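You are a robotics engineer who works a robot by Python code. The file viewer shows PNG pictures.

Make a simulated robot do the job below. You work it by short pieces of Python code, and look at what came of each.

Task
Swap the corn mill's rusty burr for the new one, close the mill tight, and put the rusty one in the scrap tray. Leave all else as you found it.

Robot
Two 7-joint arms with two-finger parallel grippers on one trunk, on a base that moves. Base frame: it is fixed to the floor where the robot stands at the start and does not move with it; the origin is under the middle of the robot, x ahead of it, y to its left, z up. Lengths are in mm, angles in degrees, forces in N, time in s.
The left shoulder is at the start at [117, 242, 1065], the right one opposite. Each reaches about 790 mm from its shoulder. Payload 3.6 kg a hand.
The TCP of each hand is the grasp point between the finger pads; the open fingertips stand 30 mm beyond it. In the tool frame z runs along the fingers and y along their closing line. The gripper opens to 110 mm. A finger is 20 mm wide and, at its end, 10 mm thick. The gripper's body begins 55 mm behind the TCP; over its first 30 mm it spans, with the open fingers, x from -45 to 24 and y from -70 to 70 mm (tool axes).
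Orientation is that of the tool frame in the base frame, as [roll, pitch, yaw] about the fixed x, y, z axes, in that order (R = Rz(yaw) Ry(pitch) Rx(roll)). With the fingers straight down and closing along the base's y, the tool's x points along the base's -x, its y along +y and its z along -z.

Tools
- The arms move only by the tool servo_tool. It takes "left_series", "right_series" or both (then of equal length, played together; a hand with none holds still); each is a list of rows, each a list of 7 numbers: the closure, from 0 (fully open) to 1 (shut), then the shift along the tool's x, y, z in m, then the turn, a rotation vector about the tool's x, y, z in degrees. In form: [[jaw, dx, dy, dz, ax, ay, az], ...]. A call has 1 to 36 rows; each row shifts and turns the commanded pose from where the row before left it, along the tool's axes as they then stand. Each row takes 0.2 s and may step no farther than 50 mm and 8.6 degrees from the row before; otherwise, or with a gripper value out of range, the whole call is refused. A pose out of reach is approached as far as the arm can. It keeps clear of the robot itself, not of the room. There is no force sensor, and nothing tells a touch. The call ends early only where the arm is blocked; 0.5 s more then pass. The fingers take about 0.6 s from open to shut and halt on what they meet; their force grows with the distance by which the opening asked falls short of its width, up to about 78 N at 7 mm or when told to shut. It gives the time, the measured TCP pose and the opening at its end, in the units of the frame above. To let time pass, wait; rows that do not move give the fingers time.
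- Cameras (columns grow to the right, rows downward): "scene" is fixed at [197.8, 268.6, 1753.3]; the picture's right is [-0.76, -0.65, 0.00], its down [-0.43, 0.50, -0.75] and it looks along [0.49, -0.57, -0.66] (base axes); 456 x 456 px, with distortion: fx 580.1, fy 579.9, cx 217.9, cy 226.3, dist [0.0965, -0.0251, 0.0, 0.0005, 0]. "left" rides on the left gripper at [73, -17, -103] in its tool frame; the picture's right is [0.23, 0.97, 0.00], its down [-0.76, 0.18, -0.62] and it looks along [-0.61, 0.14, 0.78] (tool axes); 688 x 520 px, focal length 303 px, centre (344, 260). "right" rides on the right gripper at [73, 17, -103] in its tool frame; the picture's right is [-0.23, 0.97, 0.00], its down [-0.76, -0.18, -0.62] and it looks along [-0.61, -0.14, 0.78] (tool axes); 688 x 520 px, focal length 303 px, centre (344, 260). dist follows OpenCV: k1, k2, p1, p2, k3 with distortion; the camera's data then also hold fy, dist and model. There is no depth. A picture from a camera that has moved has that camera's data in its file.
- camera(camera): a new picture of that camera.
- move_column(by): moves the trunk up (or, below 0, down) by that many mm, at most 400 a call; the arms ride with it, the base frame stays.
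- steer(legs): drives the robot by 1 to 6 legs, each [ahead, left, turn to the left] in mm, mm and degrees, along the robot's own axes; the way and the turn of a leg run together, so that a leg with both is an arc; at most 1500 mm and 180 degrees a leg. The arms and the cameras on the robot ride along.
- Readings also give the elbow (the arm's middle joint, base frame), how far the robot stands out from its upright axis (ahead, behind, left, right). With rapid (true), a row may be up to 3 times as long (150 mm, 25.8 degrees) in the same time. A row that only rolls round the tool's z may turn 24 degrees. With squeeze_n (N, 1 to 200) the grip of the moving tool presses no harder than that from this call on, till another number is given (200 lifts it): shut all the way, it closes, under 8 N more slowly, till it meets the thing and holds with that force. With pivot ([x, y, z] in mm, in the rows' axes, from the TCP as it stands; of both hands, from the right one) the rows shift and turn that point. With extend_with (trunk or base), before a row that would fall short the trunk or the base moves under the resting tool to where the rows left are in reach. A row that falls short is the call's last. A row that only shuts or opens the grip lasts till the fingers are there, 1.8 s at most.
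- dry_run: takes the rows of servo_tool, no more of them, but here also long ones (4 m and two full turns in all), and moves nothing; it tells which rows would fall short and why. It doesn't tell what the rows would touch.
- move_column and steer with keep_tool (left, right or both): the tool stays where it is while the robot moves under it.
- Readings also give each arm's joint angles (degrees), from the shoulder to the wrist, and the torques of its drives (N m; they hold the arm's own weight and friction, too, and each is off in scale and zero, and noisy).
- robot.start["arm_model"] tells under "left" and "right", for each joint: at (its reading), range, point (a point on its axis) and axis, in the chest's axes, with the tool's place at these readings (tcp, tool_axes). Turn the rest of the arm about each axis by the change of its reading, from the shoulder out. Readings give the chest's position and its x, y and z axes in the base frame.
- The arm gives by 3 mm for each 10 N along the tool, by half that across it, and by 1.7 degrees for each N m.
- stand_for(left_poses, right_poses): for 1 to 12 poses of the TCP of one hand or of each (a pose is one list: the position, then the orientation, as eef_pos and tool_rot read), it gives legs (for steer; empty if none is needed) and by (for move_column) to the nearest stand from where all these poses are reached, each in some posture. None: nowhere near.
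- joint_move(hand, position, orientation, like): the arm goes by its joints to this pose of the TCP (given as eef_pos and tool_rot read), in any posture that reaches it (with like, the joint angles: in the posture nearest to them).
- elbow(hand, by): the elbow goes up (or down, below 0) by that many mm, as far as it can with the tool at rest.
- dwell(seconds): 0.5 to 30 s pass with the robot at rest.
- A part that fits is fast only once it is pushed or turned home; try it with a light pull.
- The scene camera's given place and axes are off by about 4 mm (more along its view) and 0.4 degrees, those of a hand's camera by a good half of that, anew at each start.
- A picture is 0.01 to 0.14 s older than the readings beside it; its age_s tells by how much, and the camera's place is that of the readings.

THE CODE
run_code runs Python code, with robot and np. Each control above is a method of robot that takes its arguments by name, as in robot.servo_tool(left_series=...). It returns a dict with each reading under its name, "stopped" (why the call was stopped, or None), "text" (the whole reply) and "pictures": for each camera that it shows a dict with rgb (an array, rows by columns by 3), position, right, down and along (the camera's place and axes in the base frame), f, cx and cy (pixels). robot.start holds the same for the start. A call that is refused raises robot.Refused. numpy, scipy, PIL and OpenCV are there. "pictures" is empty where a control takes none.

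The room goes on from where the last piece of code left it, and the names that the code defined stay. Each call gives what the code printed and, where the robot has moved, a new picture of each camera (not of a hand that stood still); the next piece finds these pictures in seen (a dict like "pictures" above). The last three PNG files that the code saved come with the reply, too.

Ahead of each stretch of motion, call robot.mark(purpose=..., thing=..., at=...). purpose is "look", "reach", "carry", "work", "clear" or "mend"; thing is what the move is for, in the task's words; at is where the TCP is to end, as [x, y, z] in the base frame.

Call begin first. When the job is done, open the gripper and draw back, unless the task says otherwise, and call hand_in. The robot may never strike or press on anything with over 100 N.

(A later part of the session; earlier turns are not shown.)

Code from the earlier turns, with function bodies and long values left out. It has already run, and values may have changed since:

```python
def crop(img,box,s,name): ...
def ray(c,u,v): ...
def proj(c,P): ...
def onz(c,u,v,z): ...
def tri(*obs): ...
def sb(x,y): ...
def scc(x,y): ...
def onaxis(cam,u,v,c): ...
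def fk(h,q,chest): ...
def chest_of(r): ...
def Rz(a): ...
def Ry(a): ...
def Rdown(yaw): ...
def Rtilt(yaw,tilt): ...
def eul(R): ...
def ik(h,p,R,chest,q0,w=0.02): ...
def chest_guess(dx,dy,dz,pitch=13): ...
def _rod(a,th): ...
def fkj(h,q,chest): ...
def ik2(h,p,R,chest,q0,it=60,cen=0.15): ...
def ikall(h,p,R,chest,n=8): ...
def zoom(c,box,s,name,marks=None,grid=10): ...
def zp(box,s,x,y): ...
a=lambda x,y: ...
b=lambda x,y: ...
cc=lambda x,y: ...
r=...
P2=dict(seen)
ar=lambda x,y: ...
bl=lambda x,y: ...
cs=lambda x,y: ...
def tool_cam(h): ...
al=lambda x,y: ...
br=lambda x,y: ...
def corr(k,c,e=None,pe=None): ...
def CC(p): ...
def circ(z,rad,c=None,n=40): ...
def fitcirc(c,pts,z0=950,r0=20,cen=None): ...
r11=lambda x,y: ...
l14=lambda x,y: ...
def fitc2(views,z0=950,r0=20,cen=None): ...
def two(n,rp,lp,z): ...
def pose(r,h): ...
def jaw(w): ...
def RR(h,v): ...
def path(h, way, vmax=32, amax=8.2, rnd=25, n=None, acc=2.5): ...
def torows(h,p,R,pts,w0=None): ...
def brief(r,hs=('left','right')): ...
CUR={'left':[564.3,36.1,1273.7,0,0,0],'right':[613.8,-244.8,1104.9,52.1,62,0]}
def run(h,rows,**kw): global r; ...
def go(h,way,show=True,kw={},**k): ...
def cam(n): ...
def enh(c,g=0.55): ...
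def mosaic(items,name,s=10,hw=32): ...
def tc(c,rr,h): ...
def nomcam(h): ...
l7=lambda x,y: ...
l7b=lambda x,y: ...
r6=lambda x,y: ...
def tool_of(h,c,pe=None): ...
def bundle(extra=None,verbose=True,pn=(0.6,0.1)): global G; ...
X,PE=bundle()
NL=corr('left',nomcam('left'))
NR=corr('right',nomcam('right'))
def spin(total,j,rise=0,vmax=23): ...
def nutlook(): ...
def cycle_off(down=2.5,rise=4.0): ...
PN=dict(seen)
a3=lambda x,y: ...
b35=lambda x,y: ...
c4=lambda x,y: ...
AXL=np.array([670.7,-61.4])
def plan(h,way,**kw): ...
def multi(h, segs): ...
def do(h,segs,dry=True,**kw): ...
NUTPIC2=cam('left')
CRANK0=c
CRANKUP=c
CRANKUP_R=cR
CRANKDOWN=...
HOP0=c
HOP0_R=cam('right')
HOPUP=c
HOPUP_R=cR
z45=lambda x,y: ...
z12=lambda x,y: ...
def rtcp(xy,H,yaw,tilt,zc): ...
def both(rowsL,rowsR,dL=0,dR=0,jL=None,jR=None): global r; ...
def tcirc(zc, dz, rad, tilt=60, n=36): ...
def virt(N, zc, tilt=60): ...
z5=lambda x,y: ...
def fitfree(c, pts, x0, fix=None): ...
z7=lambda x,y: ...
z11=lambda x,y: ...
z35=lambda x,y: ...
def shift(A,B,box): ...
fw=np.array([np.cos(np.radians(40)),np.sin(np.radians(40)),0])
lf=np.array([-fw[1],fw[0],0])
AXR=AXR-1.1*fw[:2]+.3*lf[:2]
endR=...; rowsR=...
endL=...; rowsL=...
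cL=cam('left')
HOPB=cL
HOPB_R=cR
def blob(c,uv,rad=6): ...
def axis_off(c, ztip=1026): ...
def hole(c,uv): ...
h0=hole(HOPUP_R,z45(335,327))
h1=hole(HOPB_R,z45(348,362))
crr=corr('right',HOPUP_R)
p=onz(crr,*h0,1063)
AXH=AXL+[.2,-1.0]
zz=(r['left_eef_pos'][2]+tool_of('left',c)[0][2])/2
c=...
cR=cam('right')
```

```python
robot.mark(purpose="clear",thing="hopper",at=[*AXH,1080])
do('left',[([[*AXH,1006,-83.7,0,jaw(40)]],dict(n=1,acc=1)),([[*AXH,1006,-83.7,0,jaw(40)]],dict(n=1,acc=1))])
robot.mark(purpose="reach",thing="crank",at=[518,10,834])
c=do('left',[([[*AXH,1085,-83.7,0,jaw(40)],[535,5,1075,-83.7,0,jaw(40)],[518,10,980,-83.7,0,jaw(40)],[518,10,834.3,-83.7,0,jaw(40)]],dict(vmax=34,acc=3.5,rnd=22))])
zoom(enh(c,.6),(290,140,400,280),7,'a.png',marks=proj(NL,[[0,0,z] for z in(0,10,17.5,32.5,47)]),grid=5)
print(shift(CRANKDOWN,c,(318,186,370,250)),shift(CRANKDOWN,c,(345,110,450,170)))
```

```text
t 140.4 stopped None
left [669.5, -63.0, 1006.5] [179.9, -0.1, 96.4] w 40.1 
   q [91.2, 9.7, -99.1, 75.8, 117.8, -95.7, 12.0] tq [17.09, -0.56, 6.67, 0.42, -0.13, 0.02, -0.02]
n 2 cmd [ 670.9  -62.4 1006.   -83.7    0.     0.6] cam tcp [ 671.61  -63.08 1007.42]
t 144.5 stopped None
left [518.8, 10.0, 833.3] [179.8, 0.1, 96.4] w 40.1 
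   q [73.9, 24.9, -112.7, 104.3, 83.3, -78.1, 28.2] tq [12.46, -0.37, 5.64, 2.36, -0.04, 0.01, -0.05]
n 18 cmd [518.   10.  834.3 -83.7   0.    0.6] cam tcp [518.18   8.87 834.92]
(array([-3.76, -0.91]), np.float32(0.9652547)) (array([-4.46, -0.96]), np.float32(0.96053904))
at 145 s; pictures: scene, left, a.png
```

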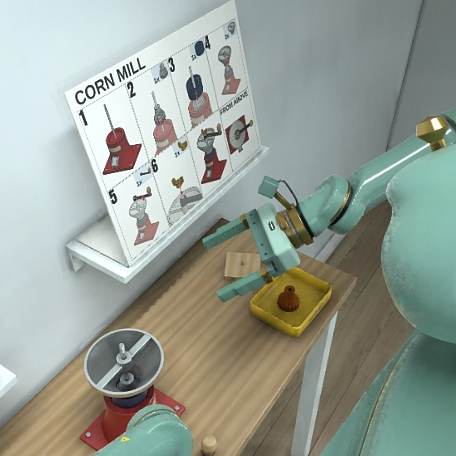

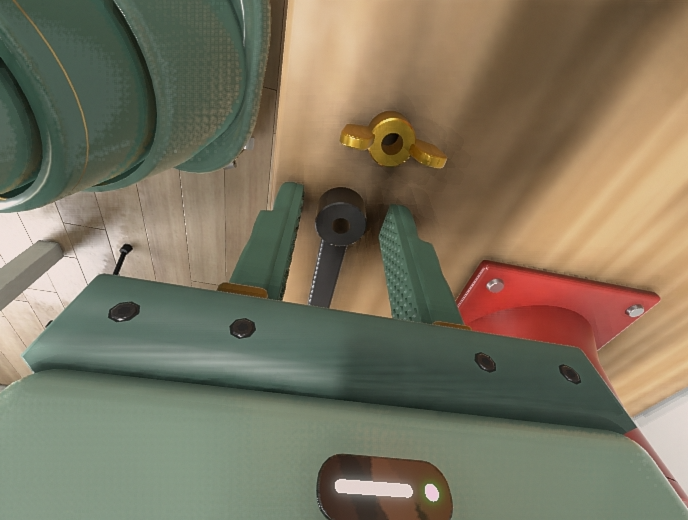

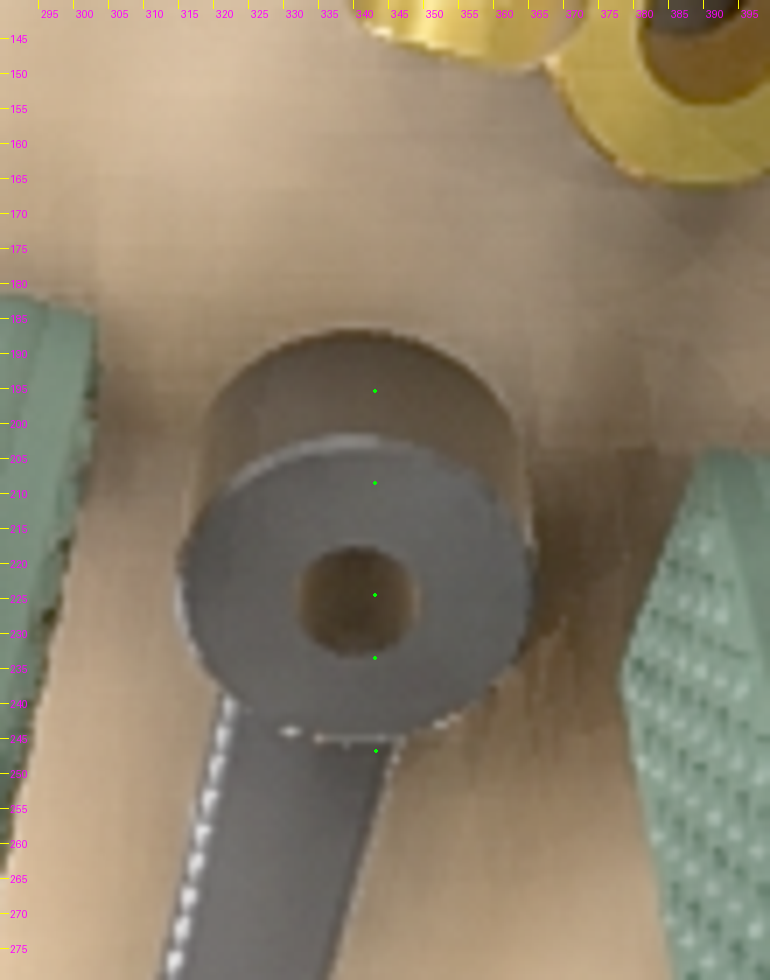

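```python
CXY=[516.7,10.0]
c=do('left',[([[*CXY,834.5,-83.7,0,jaw(32)]],dict(n=1,acc=1)),([[*CXY,834.5,-83.7,0,1]],dict(n=1,acc=1))])
if 19<r['left_gripper_width']<23.5:
    robot.mark(purpose="carry",thing="crank",at=[*AXH,1028])
    c=do('left',[([[*CXY,980,-83.7,0,1],[525,10,1070,-83.7,0,1],[625,-25,1078,-83.7,0,1],[*AXH,1076,-83.7,0,1],[*AXH,1069,-83.7,0,1]],dict(vmax=32,acc=3.5,rnd=18))])
zoom(enh(c,.6),(290,140,400,280),8,'b.png',marks=proj(NL,[[0,0,z] for z in(0,10,17.5,32.5,47)]),grid=5)
cR=cam('right');zoom(cR,(200,50,420,210),5,'c.png',grid=10)
print(axis_off(c),axis_off(CRANKUP))
print('hub',shift(CRANKUP_R,cR,(240,80,262,100)),'knob',shift(CRANKUP_R,cR,(332,98,382,160)),'bg',shift(CRANKUP_R,cR,(268,215,385,288)))
```

```text
t 145.2 stopped None
left [518.8, 10.6, 834.5] [179.8, 0.1, 96.4] w 21.9 
   q [73.9, 25.0, -112.8, 104.6, 83.2, -78.2, 28.4] tq [12.35, -0.44, 5.53, 2.4, -0.05, 0.0, -0.05]
n 2 cmd [516.7  10.  834.5 -83.7   0.    1. ] cam tcp [516.87  10.51 835.14]
t 148.9 stopped None
left [671.9, -61.4, 1071.5] [179.8, 0.0, 96.4] w 21.9 
   q [100.3, 10.4, -99.6, 78.0, 127.5, -99.6, 13.8] tq [17.32, 0.03, 6.74, -0.57, -0.09, 0.16, 0.01]
n 17 cmd [ 670.9  -62.4 1069.   -83.7    0.     1. ] cam tcp [ 669.79  -61.3  1072.04]
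(array([671.39, -61.1 ]), [[2.5, 0.9], [0.5, -0.5]], array([ 669.8,  -61.3, 1072. ]), array([0.13, 0.02])) (array([670.85, -61.87]), [[1.8, 0.8], [-0.5, 0.1]], array([ 670. ,  -62.4, 1073.6]), array([0.2 , 0.14]))
hub (array([2.92, 4.06]), np.float32(0.8786436)) knob (array([-0.8 , -3.53]), np.float32(0.97980595)) bg (array([0.43, 0.5 ]), np.float32(0.99110967))
at 149 s; pictures: scene, left, b.png, c.png
```

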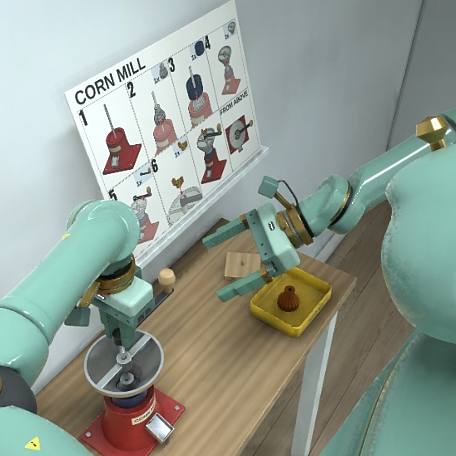

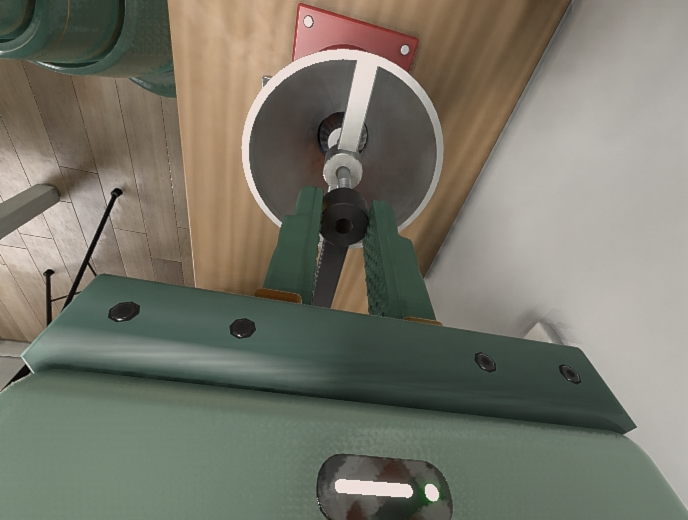

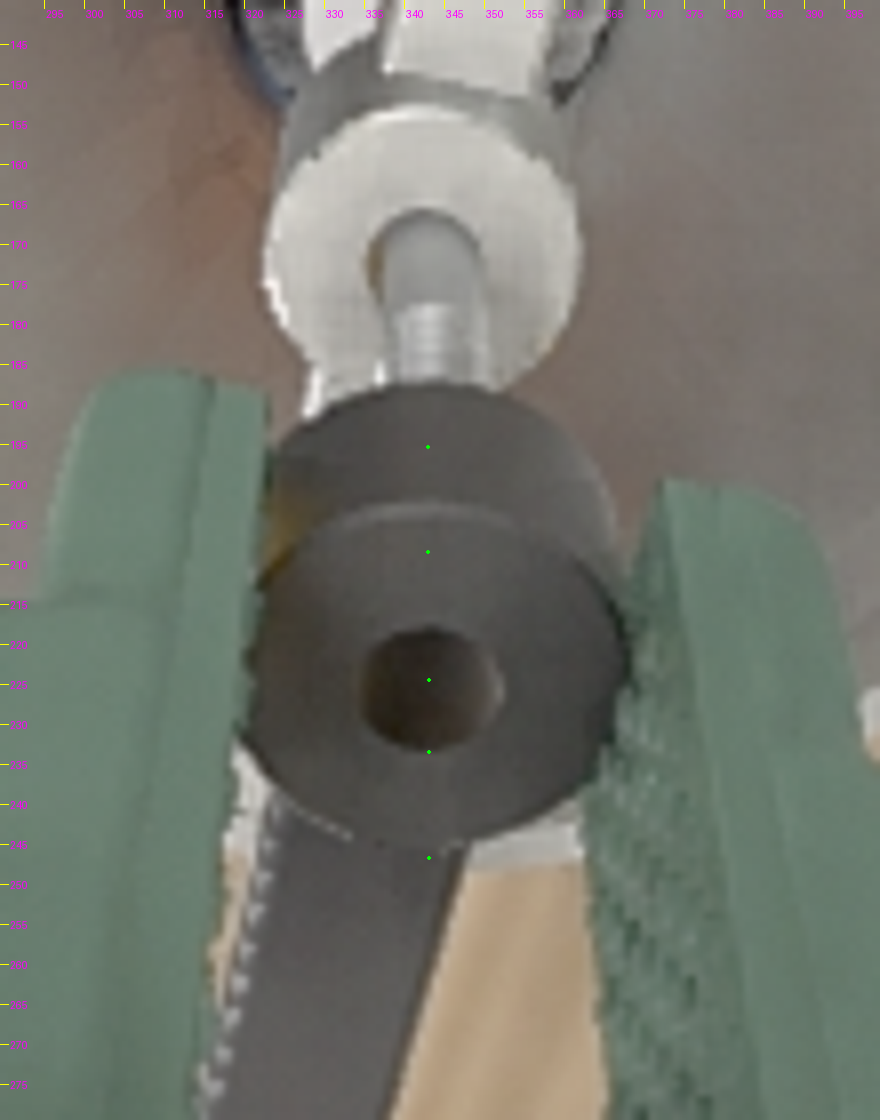

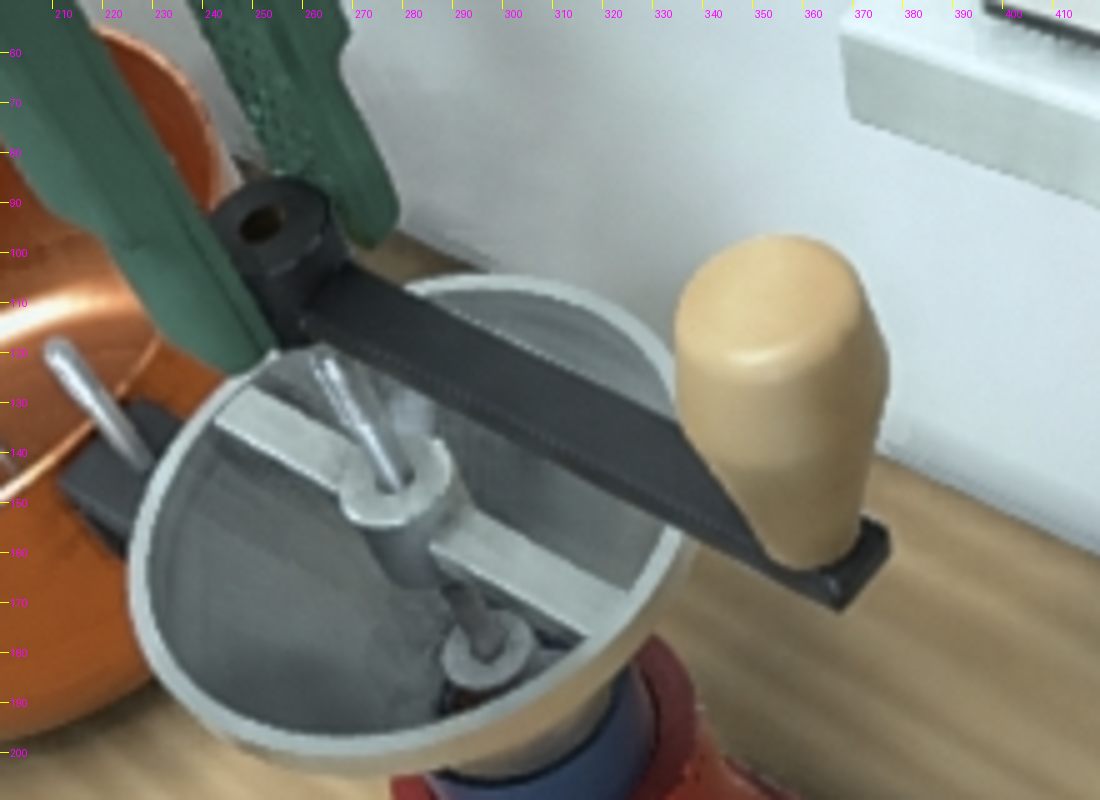

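```python
def RR(h,v): return Rdown(v[3])@Ry(v[4]) if h=='left' else Rtilt(v[3],v[4])
def ltcp(xy,z,yaw,tilt,zc=32.5):
    return list(np.array([xy[0],xy[1],z-zc])-zc*(Rdown(yaw)@Ry(tilt))[:,2])+[yaw,tilt]
AXC=AXH+[0,.3]
c=do('left',[([ltcp(AXC,1064,-83.7,2.2)+[1],ltcp(AXC,1050,-83.7,2.2)+[1]],dict(vmax=5,acc=1,rnd=2))])
zz=(r['left_eef_pos'][2]+tool_of('left',c)[0][2])/2
if zz<1054:
    c=do('left',[([ltcp(AXC,1023.5,-83.7,2.2)+[1]],dict(vmax=7,acc=1.5))])
zoom(enh(c,.7),(290,160,400,280),8,'a.png',marks=proj(NL,[[0,0,z] for z in(0,10,17.5,32.5)]),grid=5)
cR=cam('right');zoom(cR,(215,90,405,300),5.5,'c.png',grid=10)
print('knob',shift(P2['right'],cR,(342,142,382,204)),'bg',shift(P2['right'],cR,(268,215,385,288)))
```

```text
t 150.2 stopped None
left [671.4, -62.0, 1051.6] [179.6, -2.3, 96.4] w 21.9 
   q [98.8, 8.8, -101.1, 76.4, 126.1, -99.7, 14.0] tq [16.66, -0.94, 7.35, -0.29, 0.24, 0.54, -0.06]
n 5 cmd [ 671.   -63.3 1050.   -83.7    2.2    1. ] cam tcp [ 669.98  -62.27 1051.78]
t 151.6 stopped None
left [670.2, -61.3, 1029.3] [179.6, -2.2, 96.5] w 21.9 
   q [96.1, 8.6, -101.6, 75.9, 122.7, -97.6, 13.2] tq [12.0, -2.37, 5.3, 0.79, 0.48, 0.98, -0.01]
n 6 cmd [ 671.   -63.3 1023.5  -83.7    2.2    1. ] cam tcp [ 670.79  -62.48 1029.72]
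knob (array([4.88, 5.19]), np.float32(0.93747044)) bg (array([0.93, 0.42]), np.float32(0.99229246))
at 152 s; pictures: scene, left, a.png, c.png
```

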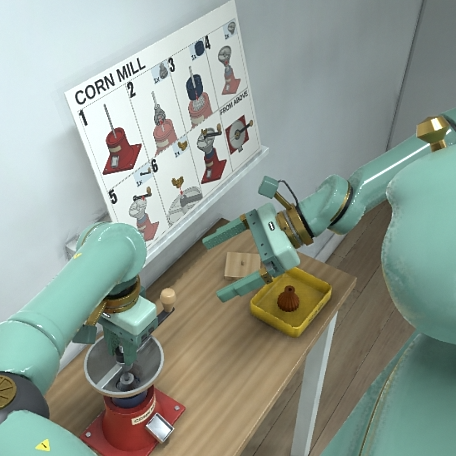

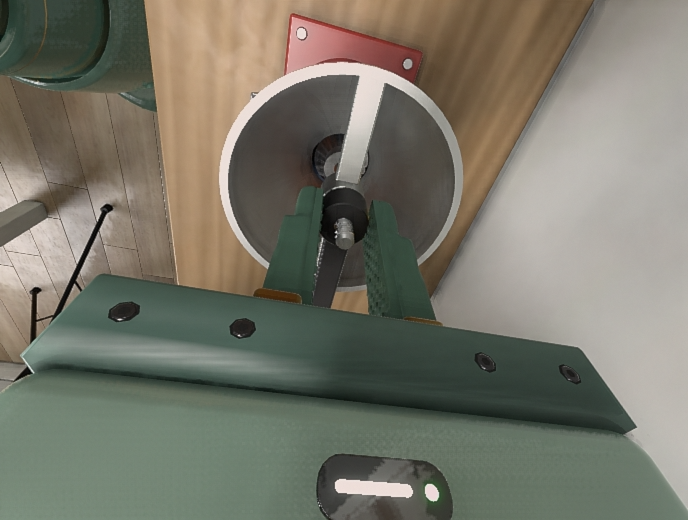

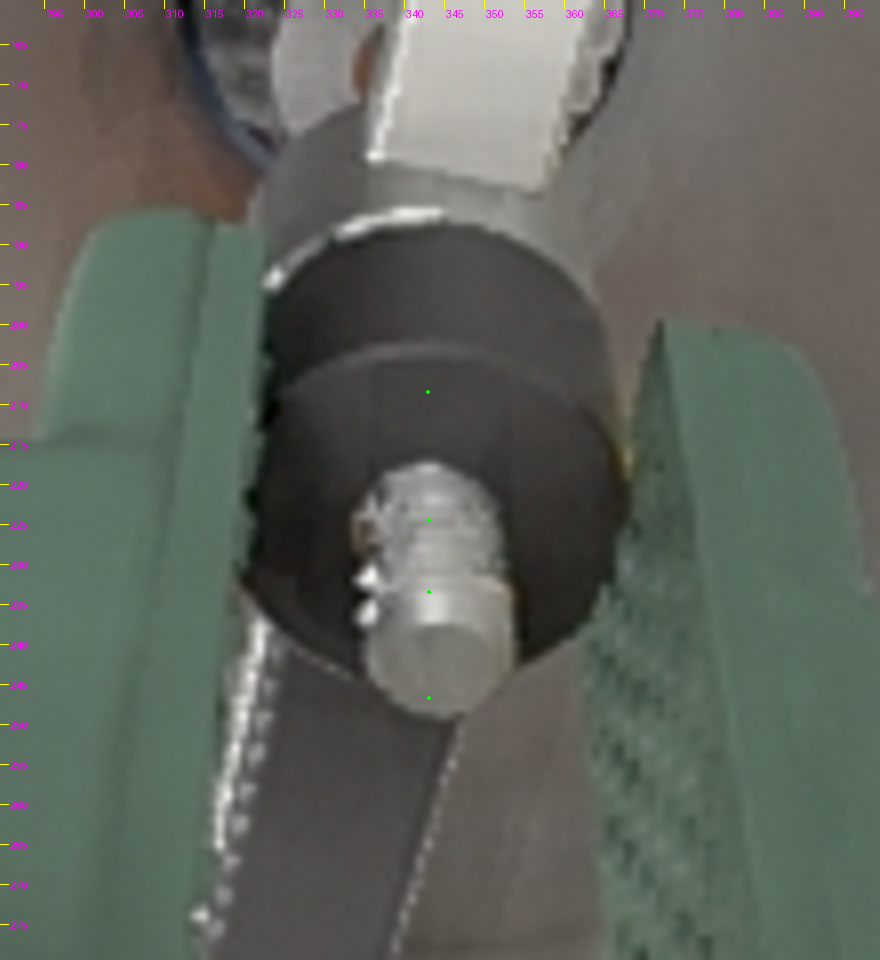

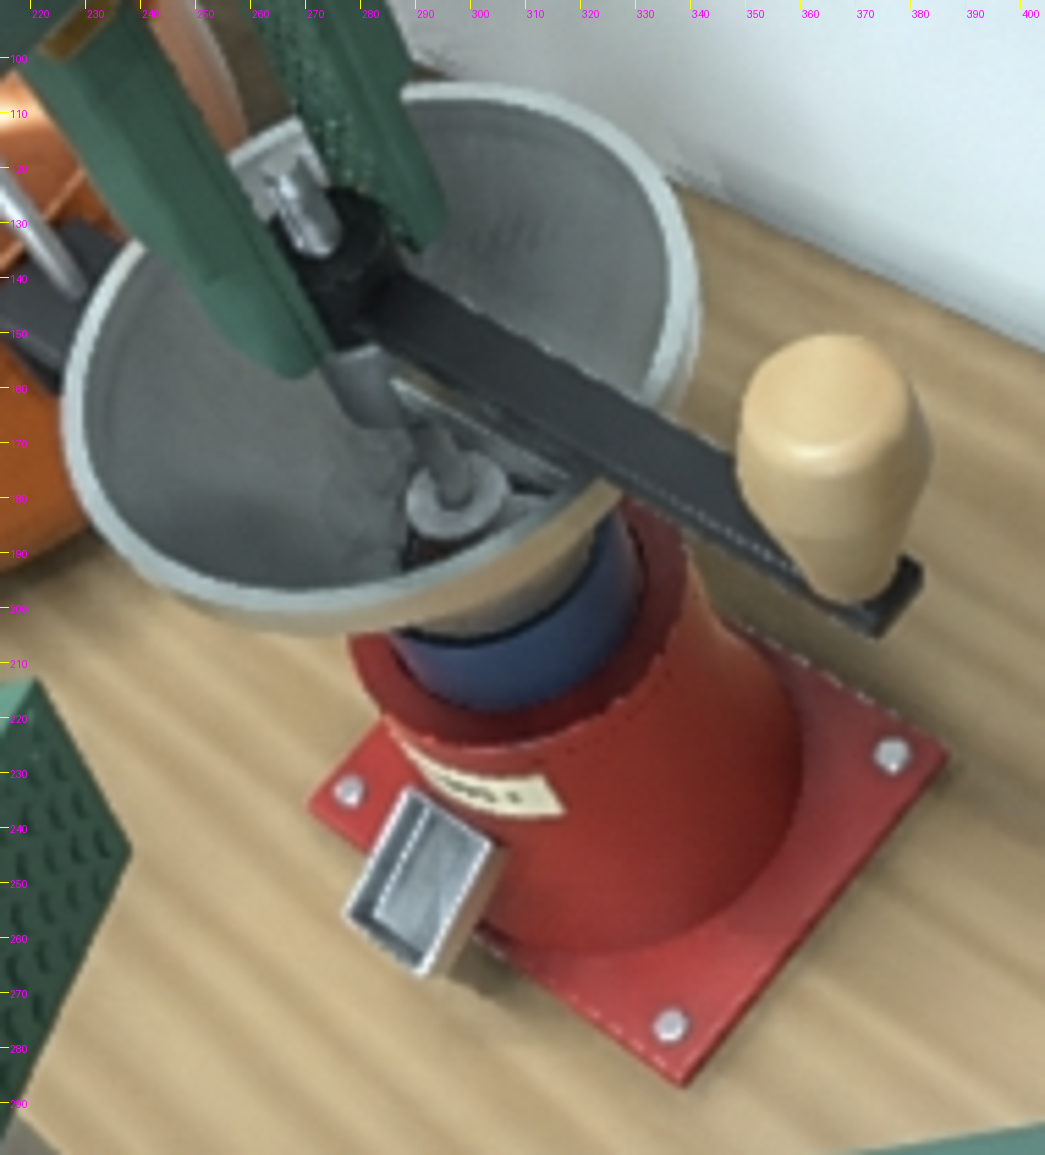

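```python
robot.mark(purpose="clear",thing="crank",at=[*AXC,1080])
c=do('left',[([ltcp(AXC,1027.5,-83.7,1.2)+[1]],dict(n=1,acc=1)),([ltcp(AXC,1027.5,-83.7,1.2)+[jaw(40)]],dict(n=1,acc=1))]);CRANKSEAT=c
NXY=[523.3,49.8]
robot.mark(purpose="reach",thing="wing nut",at=[*NXY,835])
c=do('left',[([[*AXC,1088,-83.7,0,jaw(40)],[545,35,1075,-35,0,jaw(40)],[*NXY,960,6.3,0,jaw(36)],[*NXY,835,6.3,0,jaw(36)]],dict(vmax=34,acc=3.5,rnd=22))])
zoom(enh(c,.8),(300,165,390,275),9,'a.png',marks=proj(NL,[[0,0,z] for z in(10,14,18,22,26,30)]),grid=5)
print(shift(NUTPIC2,c,(320,180,365,268)))
cR=cam('right');zoom(cR,(215,90,405,300),5.5,'c.png',grid=10)
print('knob',shift(P2['right'],cR,(342,142,382,204)),'bg',shift(P2['right'],cR,(268,215,385,288)))
zoom(enh(CRANKSEAT,.7),(290,160,400,280),8,'b.png',marks=proj(NL,[[0,0,z] for z in(0,10,17.5,32.5)]),grid=5)
```

```text
t 152.5 stopped None
left [670.5, -63.6, 1029.9] [179.8, -1.2, 96.5] w 39.9 
   q [95.9, 9.1, -101.1, 76.4, 122.5, -96.9, 13.0] tq [16.36, -0.14, 6.47, -0.15, -0.09, 0.0, -0.08]
n 2 cmd [ 671.   -62.8 1027.5  -83.7    1.2    0.6] cam tcp [ 668.84  -63.59 1030.55]
t 156.7 stopped None
left [523.5, 49.4, 837.0] [179.8, 0.0, -173.7] w 36.2 
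   q [83.2, 26.6, -125.3, 106.0, 82.8, -65.2, 114.6] tq [12.97, -0.08, 4.81, 1.94, -0.09, 0.01, 0.03]
n 20 cmd [523.3  49.8 835.    6.3   0.    0.7] cam tcp [521.44  49.1  836.8 ]
(array([ 1.45, -0.8 ]), np.float32(0.9811918))
knob (array([4.14, 5.76]), np.float32(0.9408713)) bg (array([0.54, 0.39]), np.float32(0.9697749))
at 157 s; pictures: scene, left, a.png, c.png, b.png
```

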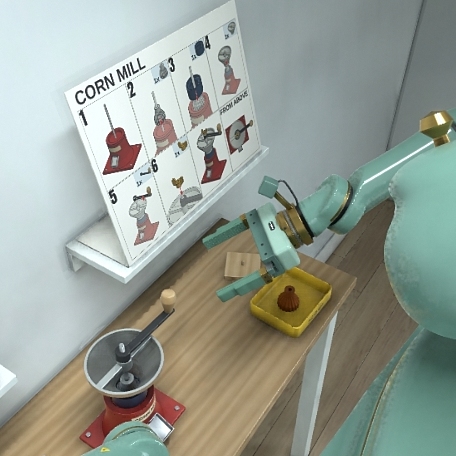

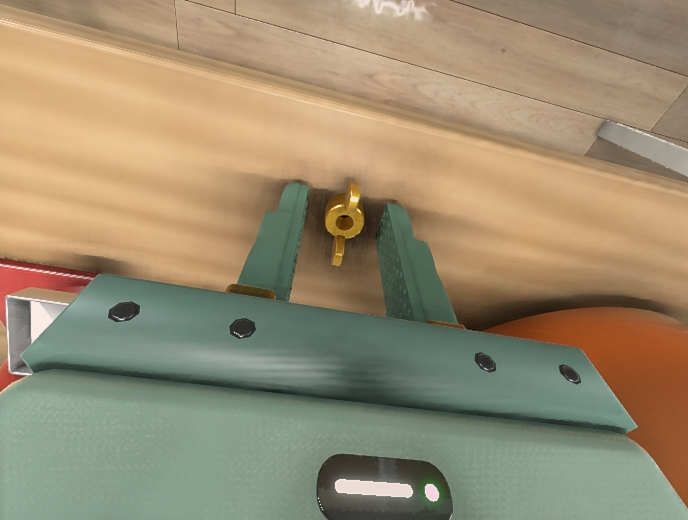

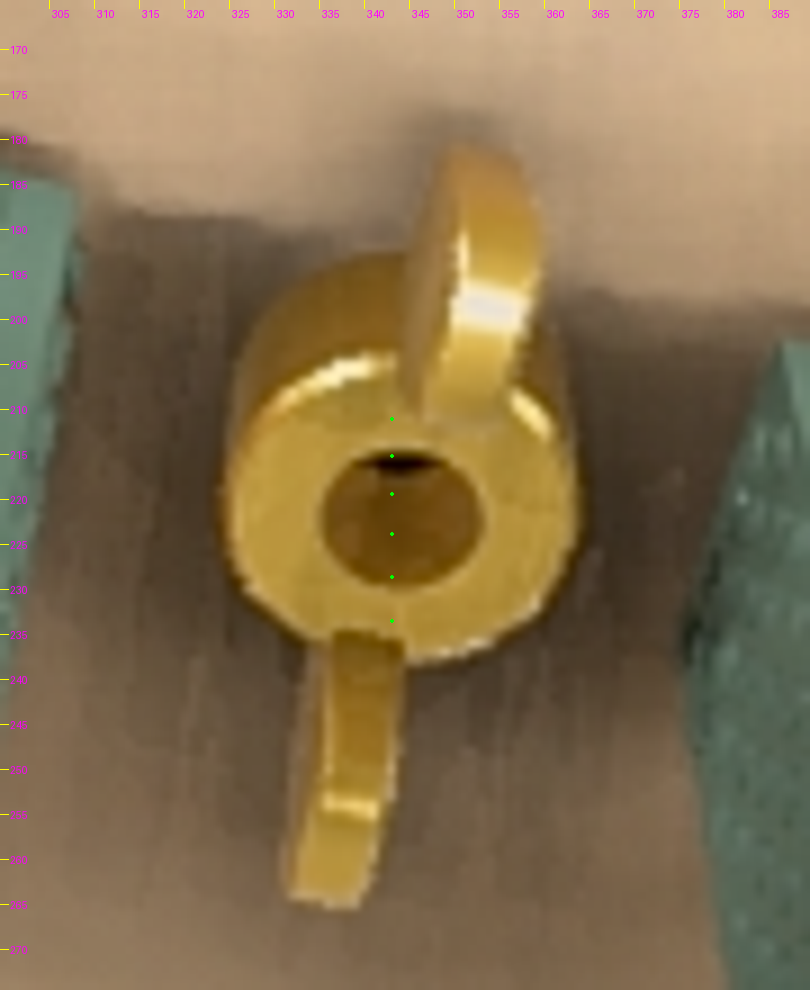

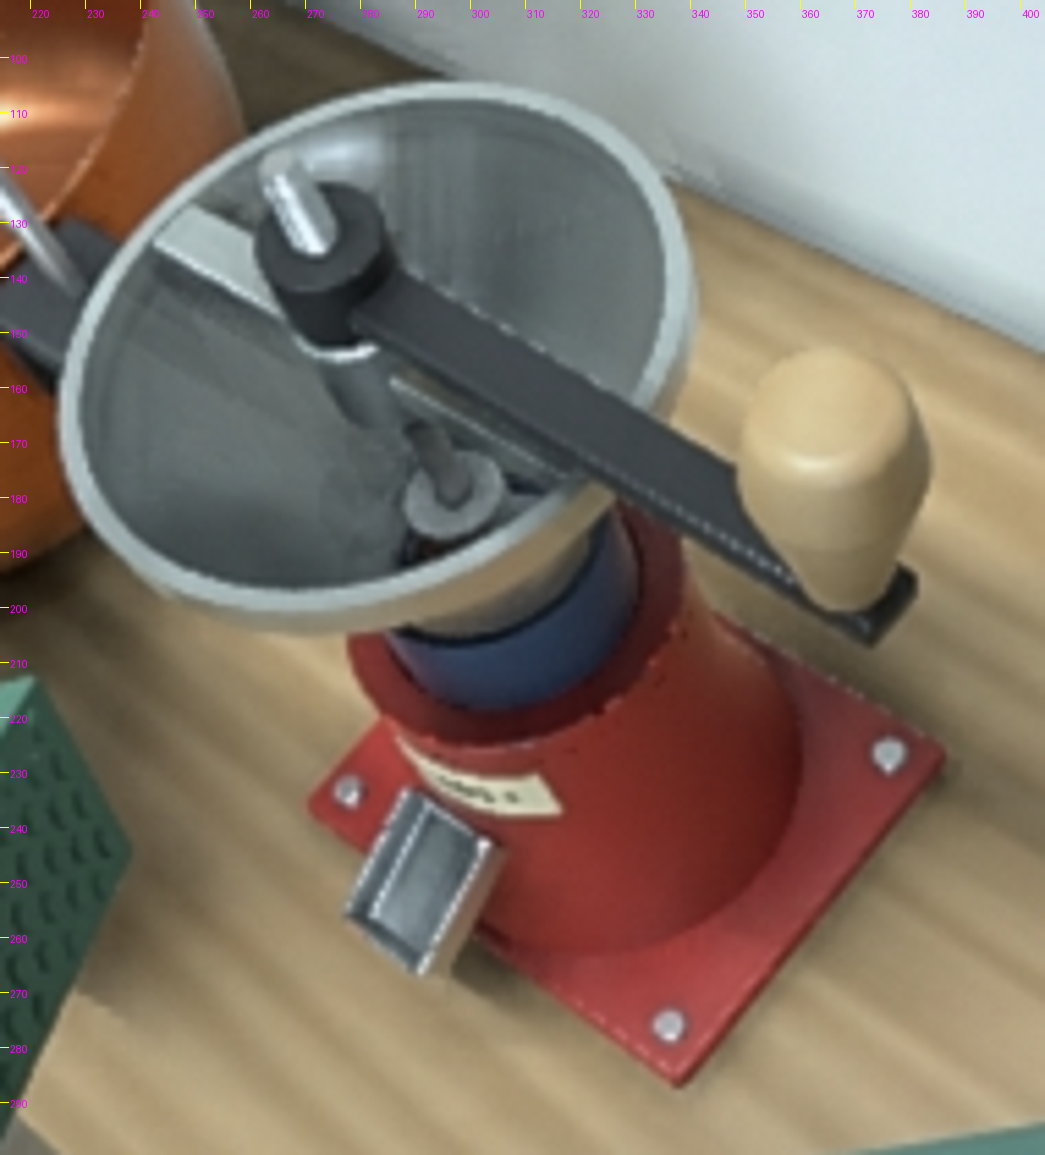

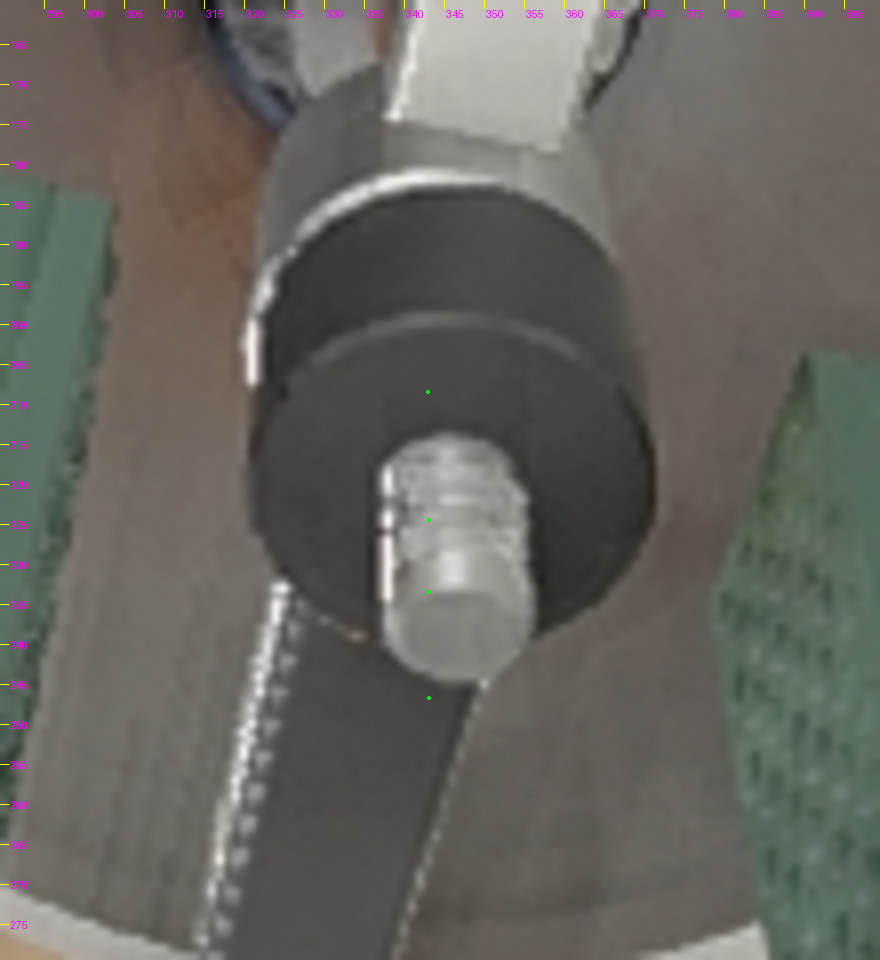

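```python
NXY=[524.2,50.4]
c=do('left',[([[*NXY,833.8,6.3,0,jaw(28)]],dict(n=1,acc=1)),([[*NXY,833.8,6.3,0,1]],dict(n=1,acc=1))])
AXN=np.array([671.0,-62.2])
if 15<r['left_gripper_width']<19:
    robot.mark(purpose="carry",thing="wing nut",at=[*AXN,1052])
    c=do('left',[([[*NXY,960,6.3,0,1],[540,42,1065,35,0,1],[640,-36,1084,80,0,1],[*AXN,1080,96.3,0,1],[*AXN,1066,96.3,0,1]],dict(vmax=32,acc=3.5,rnd=18))])
    print([l for l in r['text'].split('\n') if 'allow' in l])
zoom(enh(c,.7),(300,150,390,275),8,'a.png',marks=proj(NL,[[0,0,z] for z in(10,14,18,22,26,30,42,58)]),grid=5)
cR=cam('right');zoom(cR,(225,70,315,160),10,'c.png',grid=5)
```

```text
t 157.4 stopped None
left [524.4, 49.0, 834.2] [179.9, -0.1, -173.7] w 17.0 
   q [83.0, 26.6, -125.3, 105.6, 82.8, -65.0, 114.2] tq [13.48, -0.04, 4.96, 1.71, -0.1, -0.03, -0.03]
n 2 cmd [524.2  50.4 833.8   6.3   0.    1. ] cam tcp [523.24  48.82 834.18]
t 161.7 stopped None
left [669.3, -63.2, 1067.5] [-179.5, -0.3, -83.8] w 17.0 
   q [120.1, 0.4, -132.5, 78.5, 147.9, -69.2, 172.5] tq [15.81, 1.97, 4.43, -3.54, -0.16, 0.01, -0.09]
n 19 cmd [ 671.   -62.2 1066.    96.3    0.     1. ] cam tcp [ 667.83  -63.5  1068.86]
["left joints allow a turn about the tool's z of: [360.0, -10.0]"]
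at 162 s; pictures: scene, left, a.png, c.png
```

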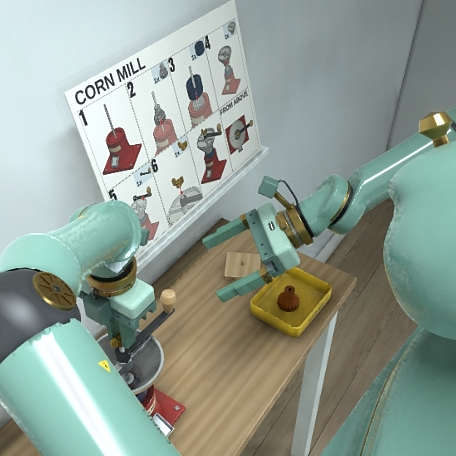

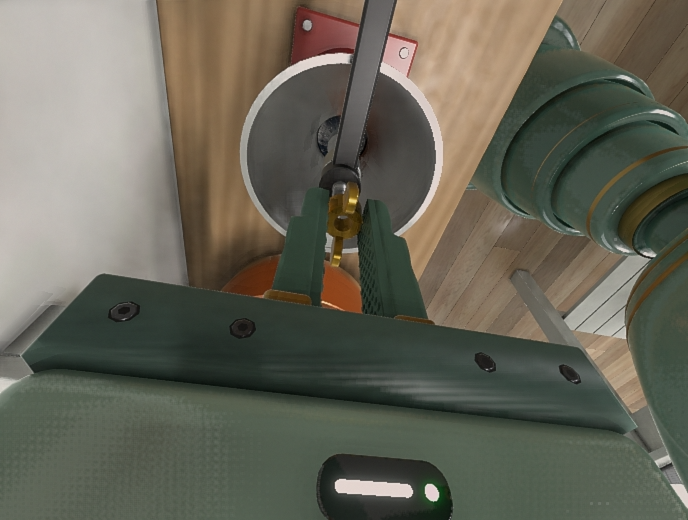

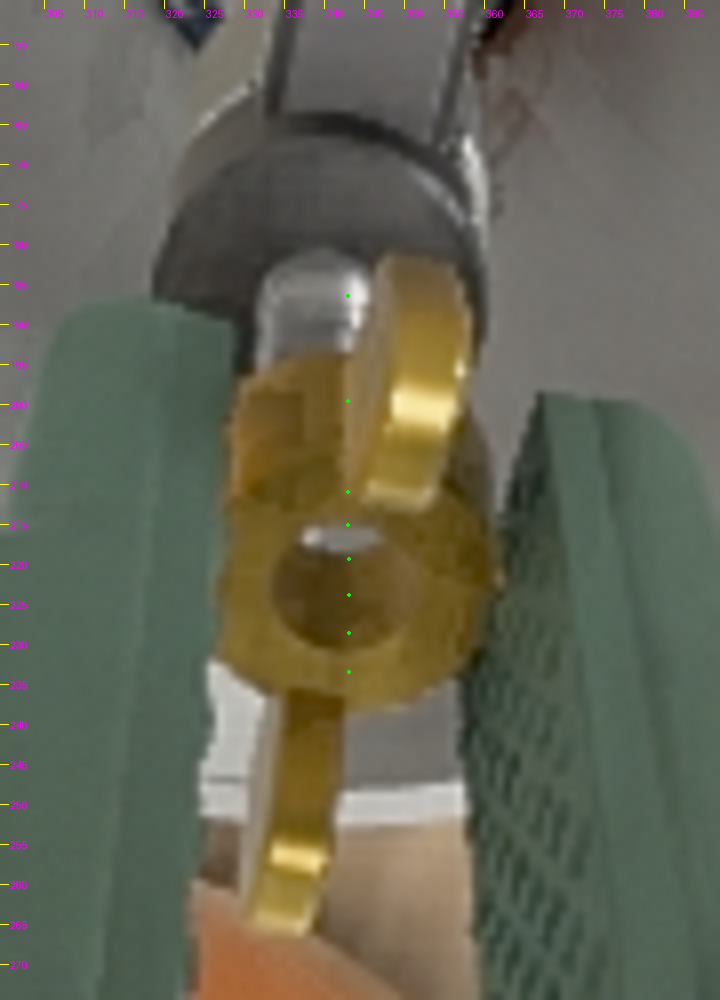

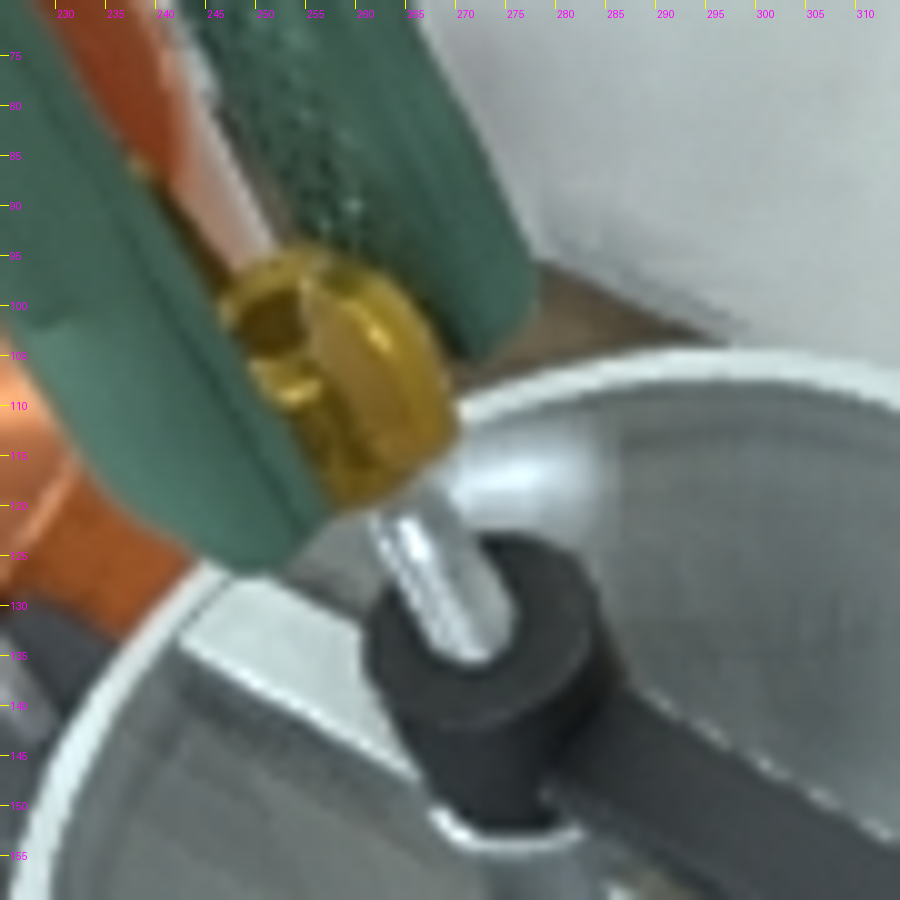

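```python
NUTB=c;NUTB_R=cR
def axis_off2(c,ztip=1026):
    cc_=corr('left',c);o,R=tool_of('left',c);d=[]
    for n in('RF','RB'):
        p=blob(c,proj(cc_,X[n]),7);d.append(X[n]-onz(cc_,*p,X[n][2]))
    t=o+R[:,2]*(ztip-o[2])/R[2,2]
    return (t[:2]+np.mean(d,0)[:2]).round(2),np.round(d,1)[:,:2].tolist(),o.round(1),(R[:2,2]*57.3).round(2)
print(axis_off2(PN['left']),axis_off2(NUTB),sep='\n')
z8=lambda x,y:zp((300,150),8,x,y)
VL=dict(NL)
for k in('position','right','down','along'): VL[k]=NL[k]*[1,-1,-1]   # x toward camera, y = -tool y, z up
pts=[z8(*p) for p in[(152,290),(175,215),(240,145),(320,127),(400,150),(460,215),(487,300)]]
for z in(-57,-58,-59): print(fitfree(VL,pts,[0,0,z,11.4],[2]))
pts=[z8(*p) for p in[(256,320),(270,275),(320,247),(365,265)]]
print(fitfree(VL,pts,[0,0,-58,4.2],[2,3]))
pts=[z8(*p) for p in[(270,590),(290,545),(340,523),(395,545),(412,590),(385,632),(340,649),(290,630)]]
for z in(-19,-20): print('nut',fitfree(VL,pts,[0,0,z,4.2],[2]))
```

```text
(array([670.57, -61.22]), [[-0.2, 0.2], [-0.3, 0.2]], array([ 670.7,  -61.3, 1053.9]), array([ 0.32, -0.38]))
(array([668.59, -63.24]), [[0.2, 0.4], [0.8, 0.4]], array([ 667.8,  -63.5, 1068.9]), array([ 0.35, -0.16]))
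(array([  0.34,   2.17, -57.  ,  11.64]), np.float64(0.38))
(array([ -0.12,   2.08, -58.  ,  11.72]), np.float64(0.38))
(array([ -0.57,   1.98, -59.  ,  11.79]), np.float64(0.38))
(array([ -1.06,   1.95, -58.  ,   4.2 ]), np.float64(0.38))
nut (array([ -0.17,   0.42, -19.  ,   4.17]), np.float64(0.13))
nut (array([ -0.77,   0.29, -20.  ,   4.21]), np.float64(0.13))
at 162 s; pictures: none, as the robot has not moved
```

```python
AXN=AXN+[1.6,1.2]
c=do('left',[([[*AXN,1062,96.3,0,1],[*AXN,1051,96.3,0,1]],dict(vmax=5,acc=1,rnd=2))])
zz=(r['left_eef_pos'][2]+tool_of('left',c)[0][2])/2
if zz<1055:
    c=do('left',[([[*AXN,1044,96.3,0,1]],dict(vmax=4,acc=1))])
_=nutlook()
```

```text
t 162.9 stopped None
left [671.3, -62.2, 1051.5] [-179.5, -0.3, -83.8] w 17.0 
   q [118.2, 0.1, -133.1, 77.8, 146.3, -67.8, 172.1] tq [15.94, 2.14, 4.0, -2.85, -0.2, -0.13, -0.04]
n 5 cmd [ 672.6  -61.  1051.    96.3    0.     1. ] cam tcp [ 670.59  -61.96 1053.04]
t 163.7 stopped None
left [672.1, -63.5, 1049.2] [-179.6, -0.4, -83.8] w 17.0 
   q [117.5, 0.0, -133.1, 77.3, 146.1, -67.6, 171.9] tq [14.56, 1.82, 2.39, -3.08, -0.37, -0.65, -0.04]
n 3 cmd [ 672.6  -61.  1044.    96.3    0.     1. ] cam tcp [ 669.98  -62.22 1049.07]
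cam tcp [ 669.98  -62.22 1049.07]
at 164 s; pictures: scene, left, a.png, b.png
```

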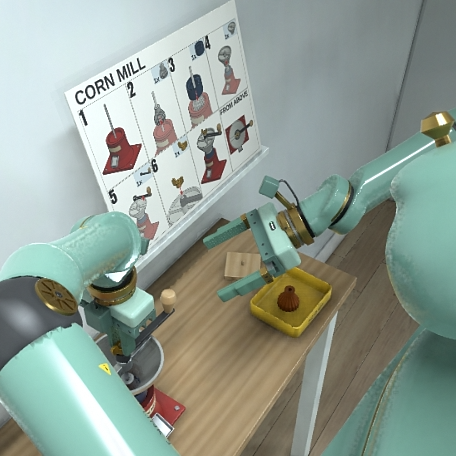

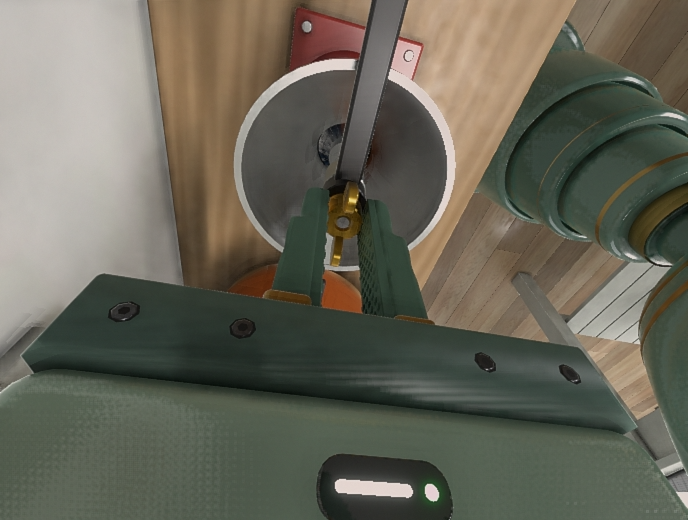

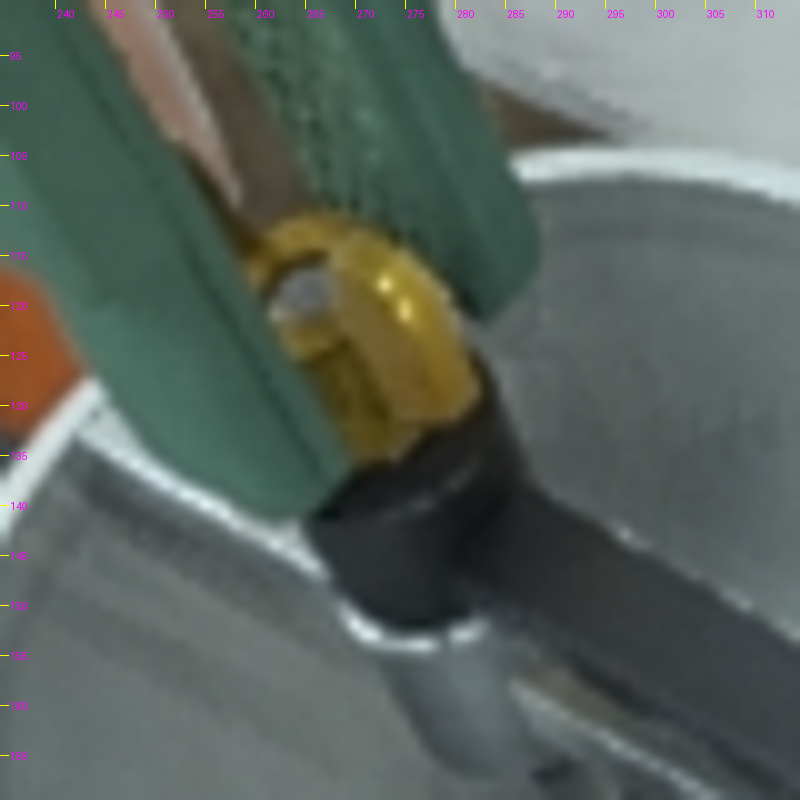

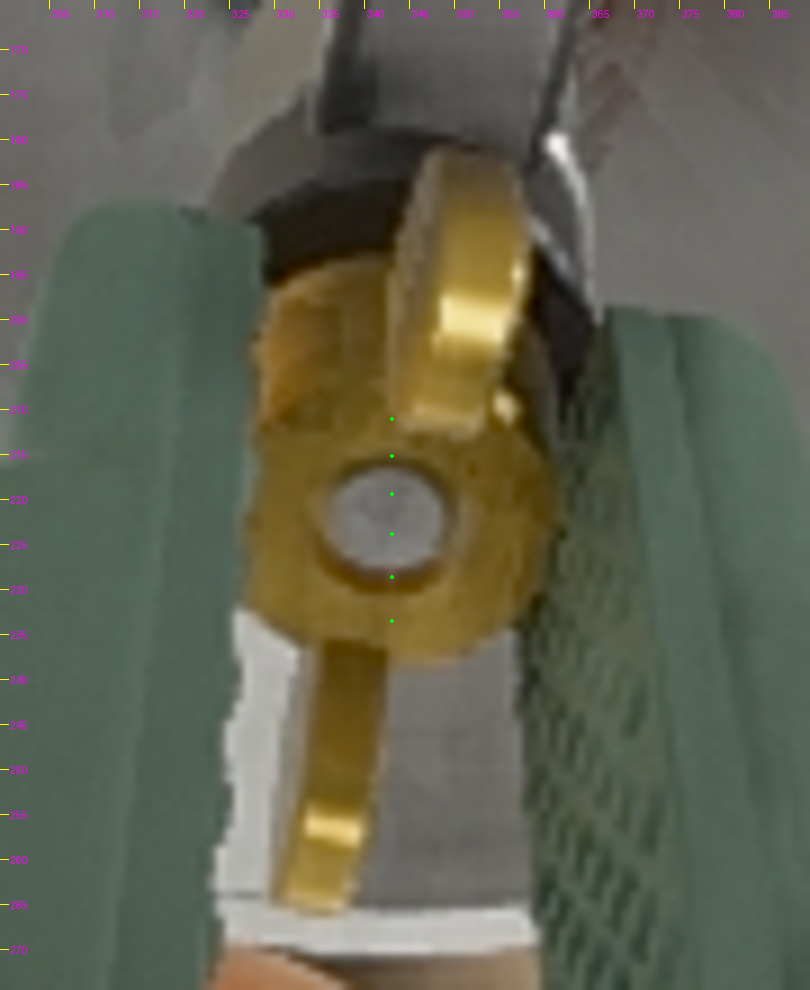

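```python
robot.mark(purpose="work",thing="wing nut",at=[*AXN,1043])
run('left',spin(-360,1,-0.4));brief(r,('left',));_=nutlook();print([l for l in r['text'].split('\n') if 'allow' in l])
```

```text
t 167.5 stopped None
left [671.0, -63.7, 1047.5] [-179.8, -0.2, -83.5] w 17.0 
   q [77.1, 8.6, -69.6, 77.6, 114.3, -128.0, -154.2] tq [14.65, -0.32, 4.23, 1.85, -0.13, -0.87, -0.08]
cam tcp [ 671.36  -62.24 1048.05]
["left joints allow a turn about the tool's z of: [20.0, -360.0]"]
at 168 s; pictures: scene, a.png, b.png
```

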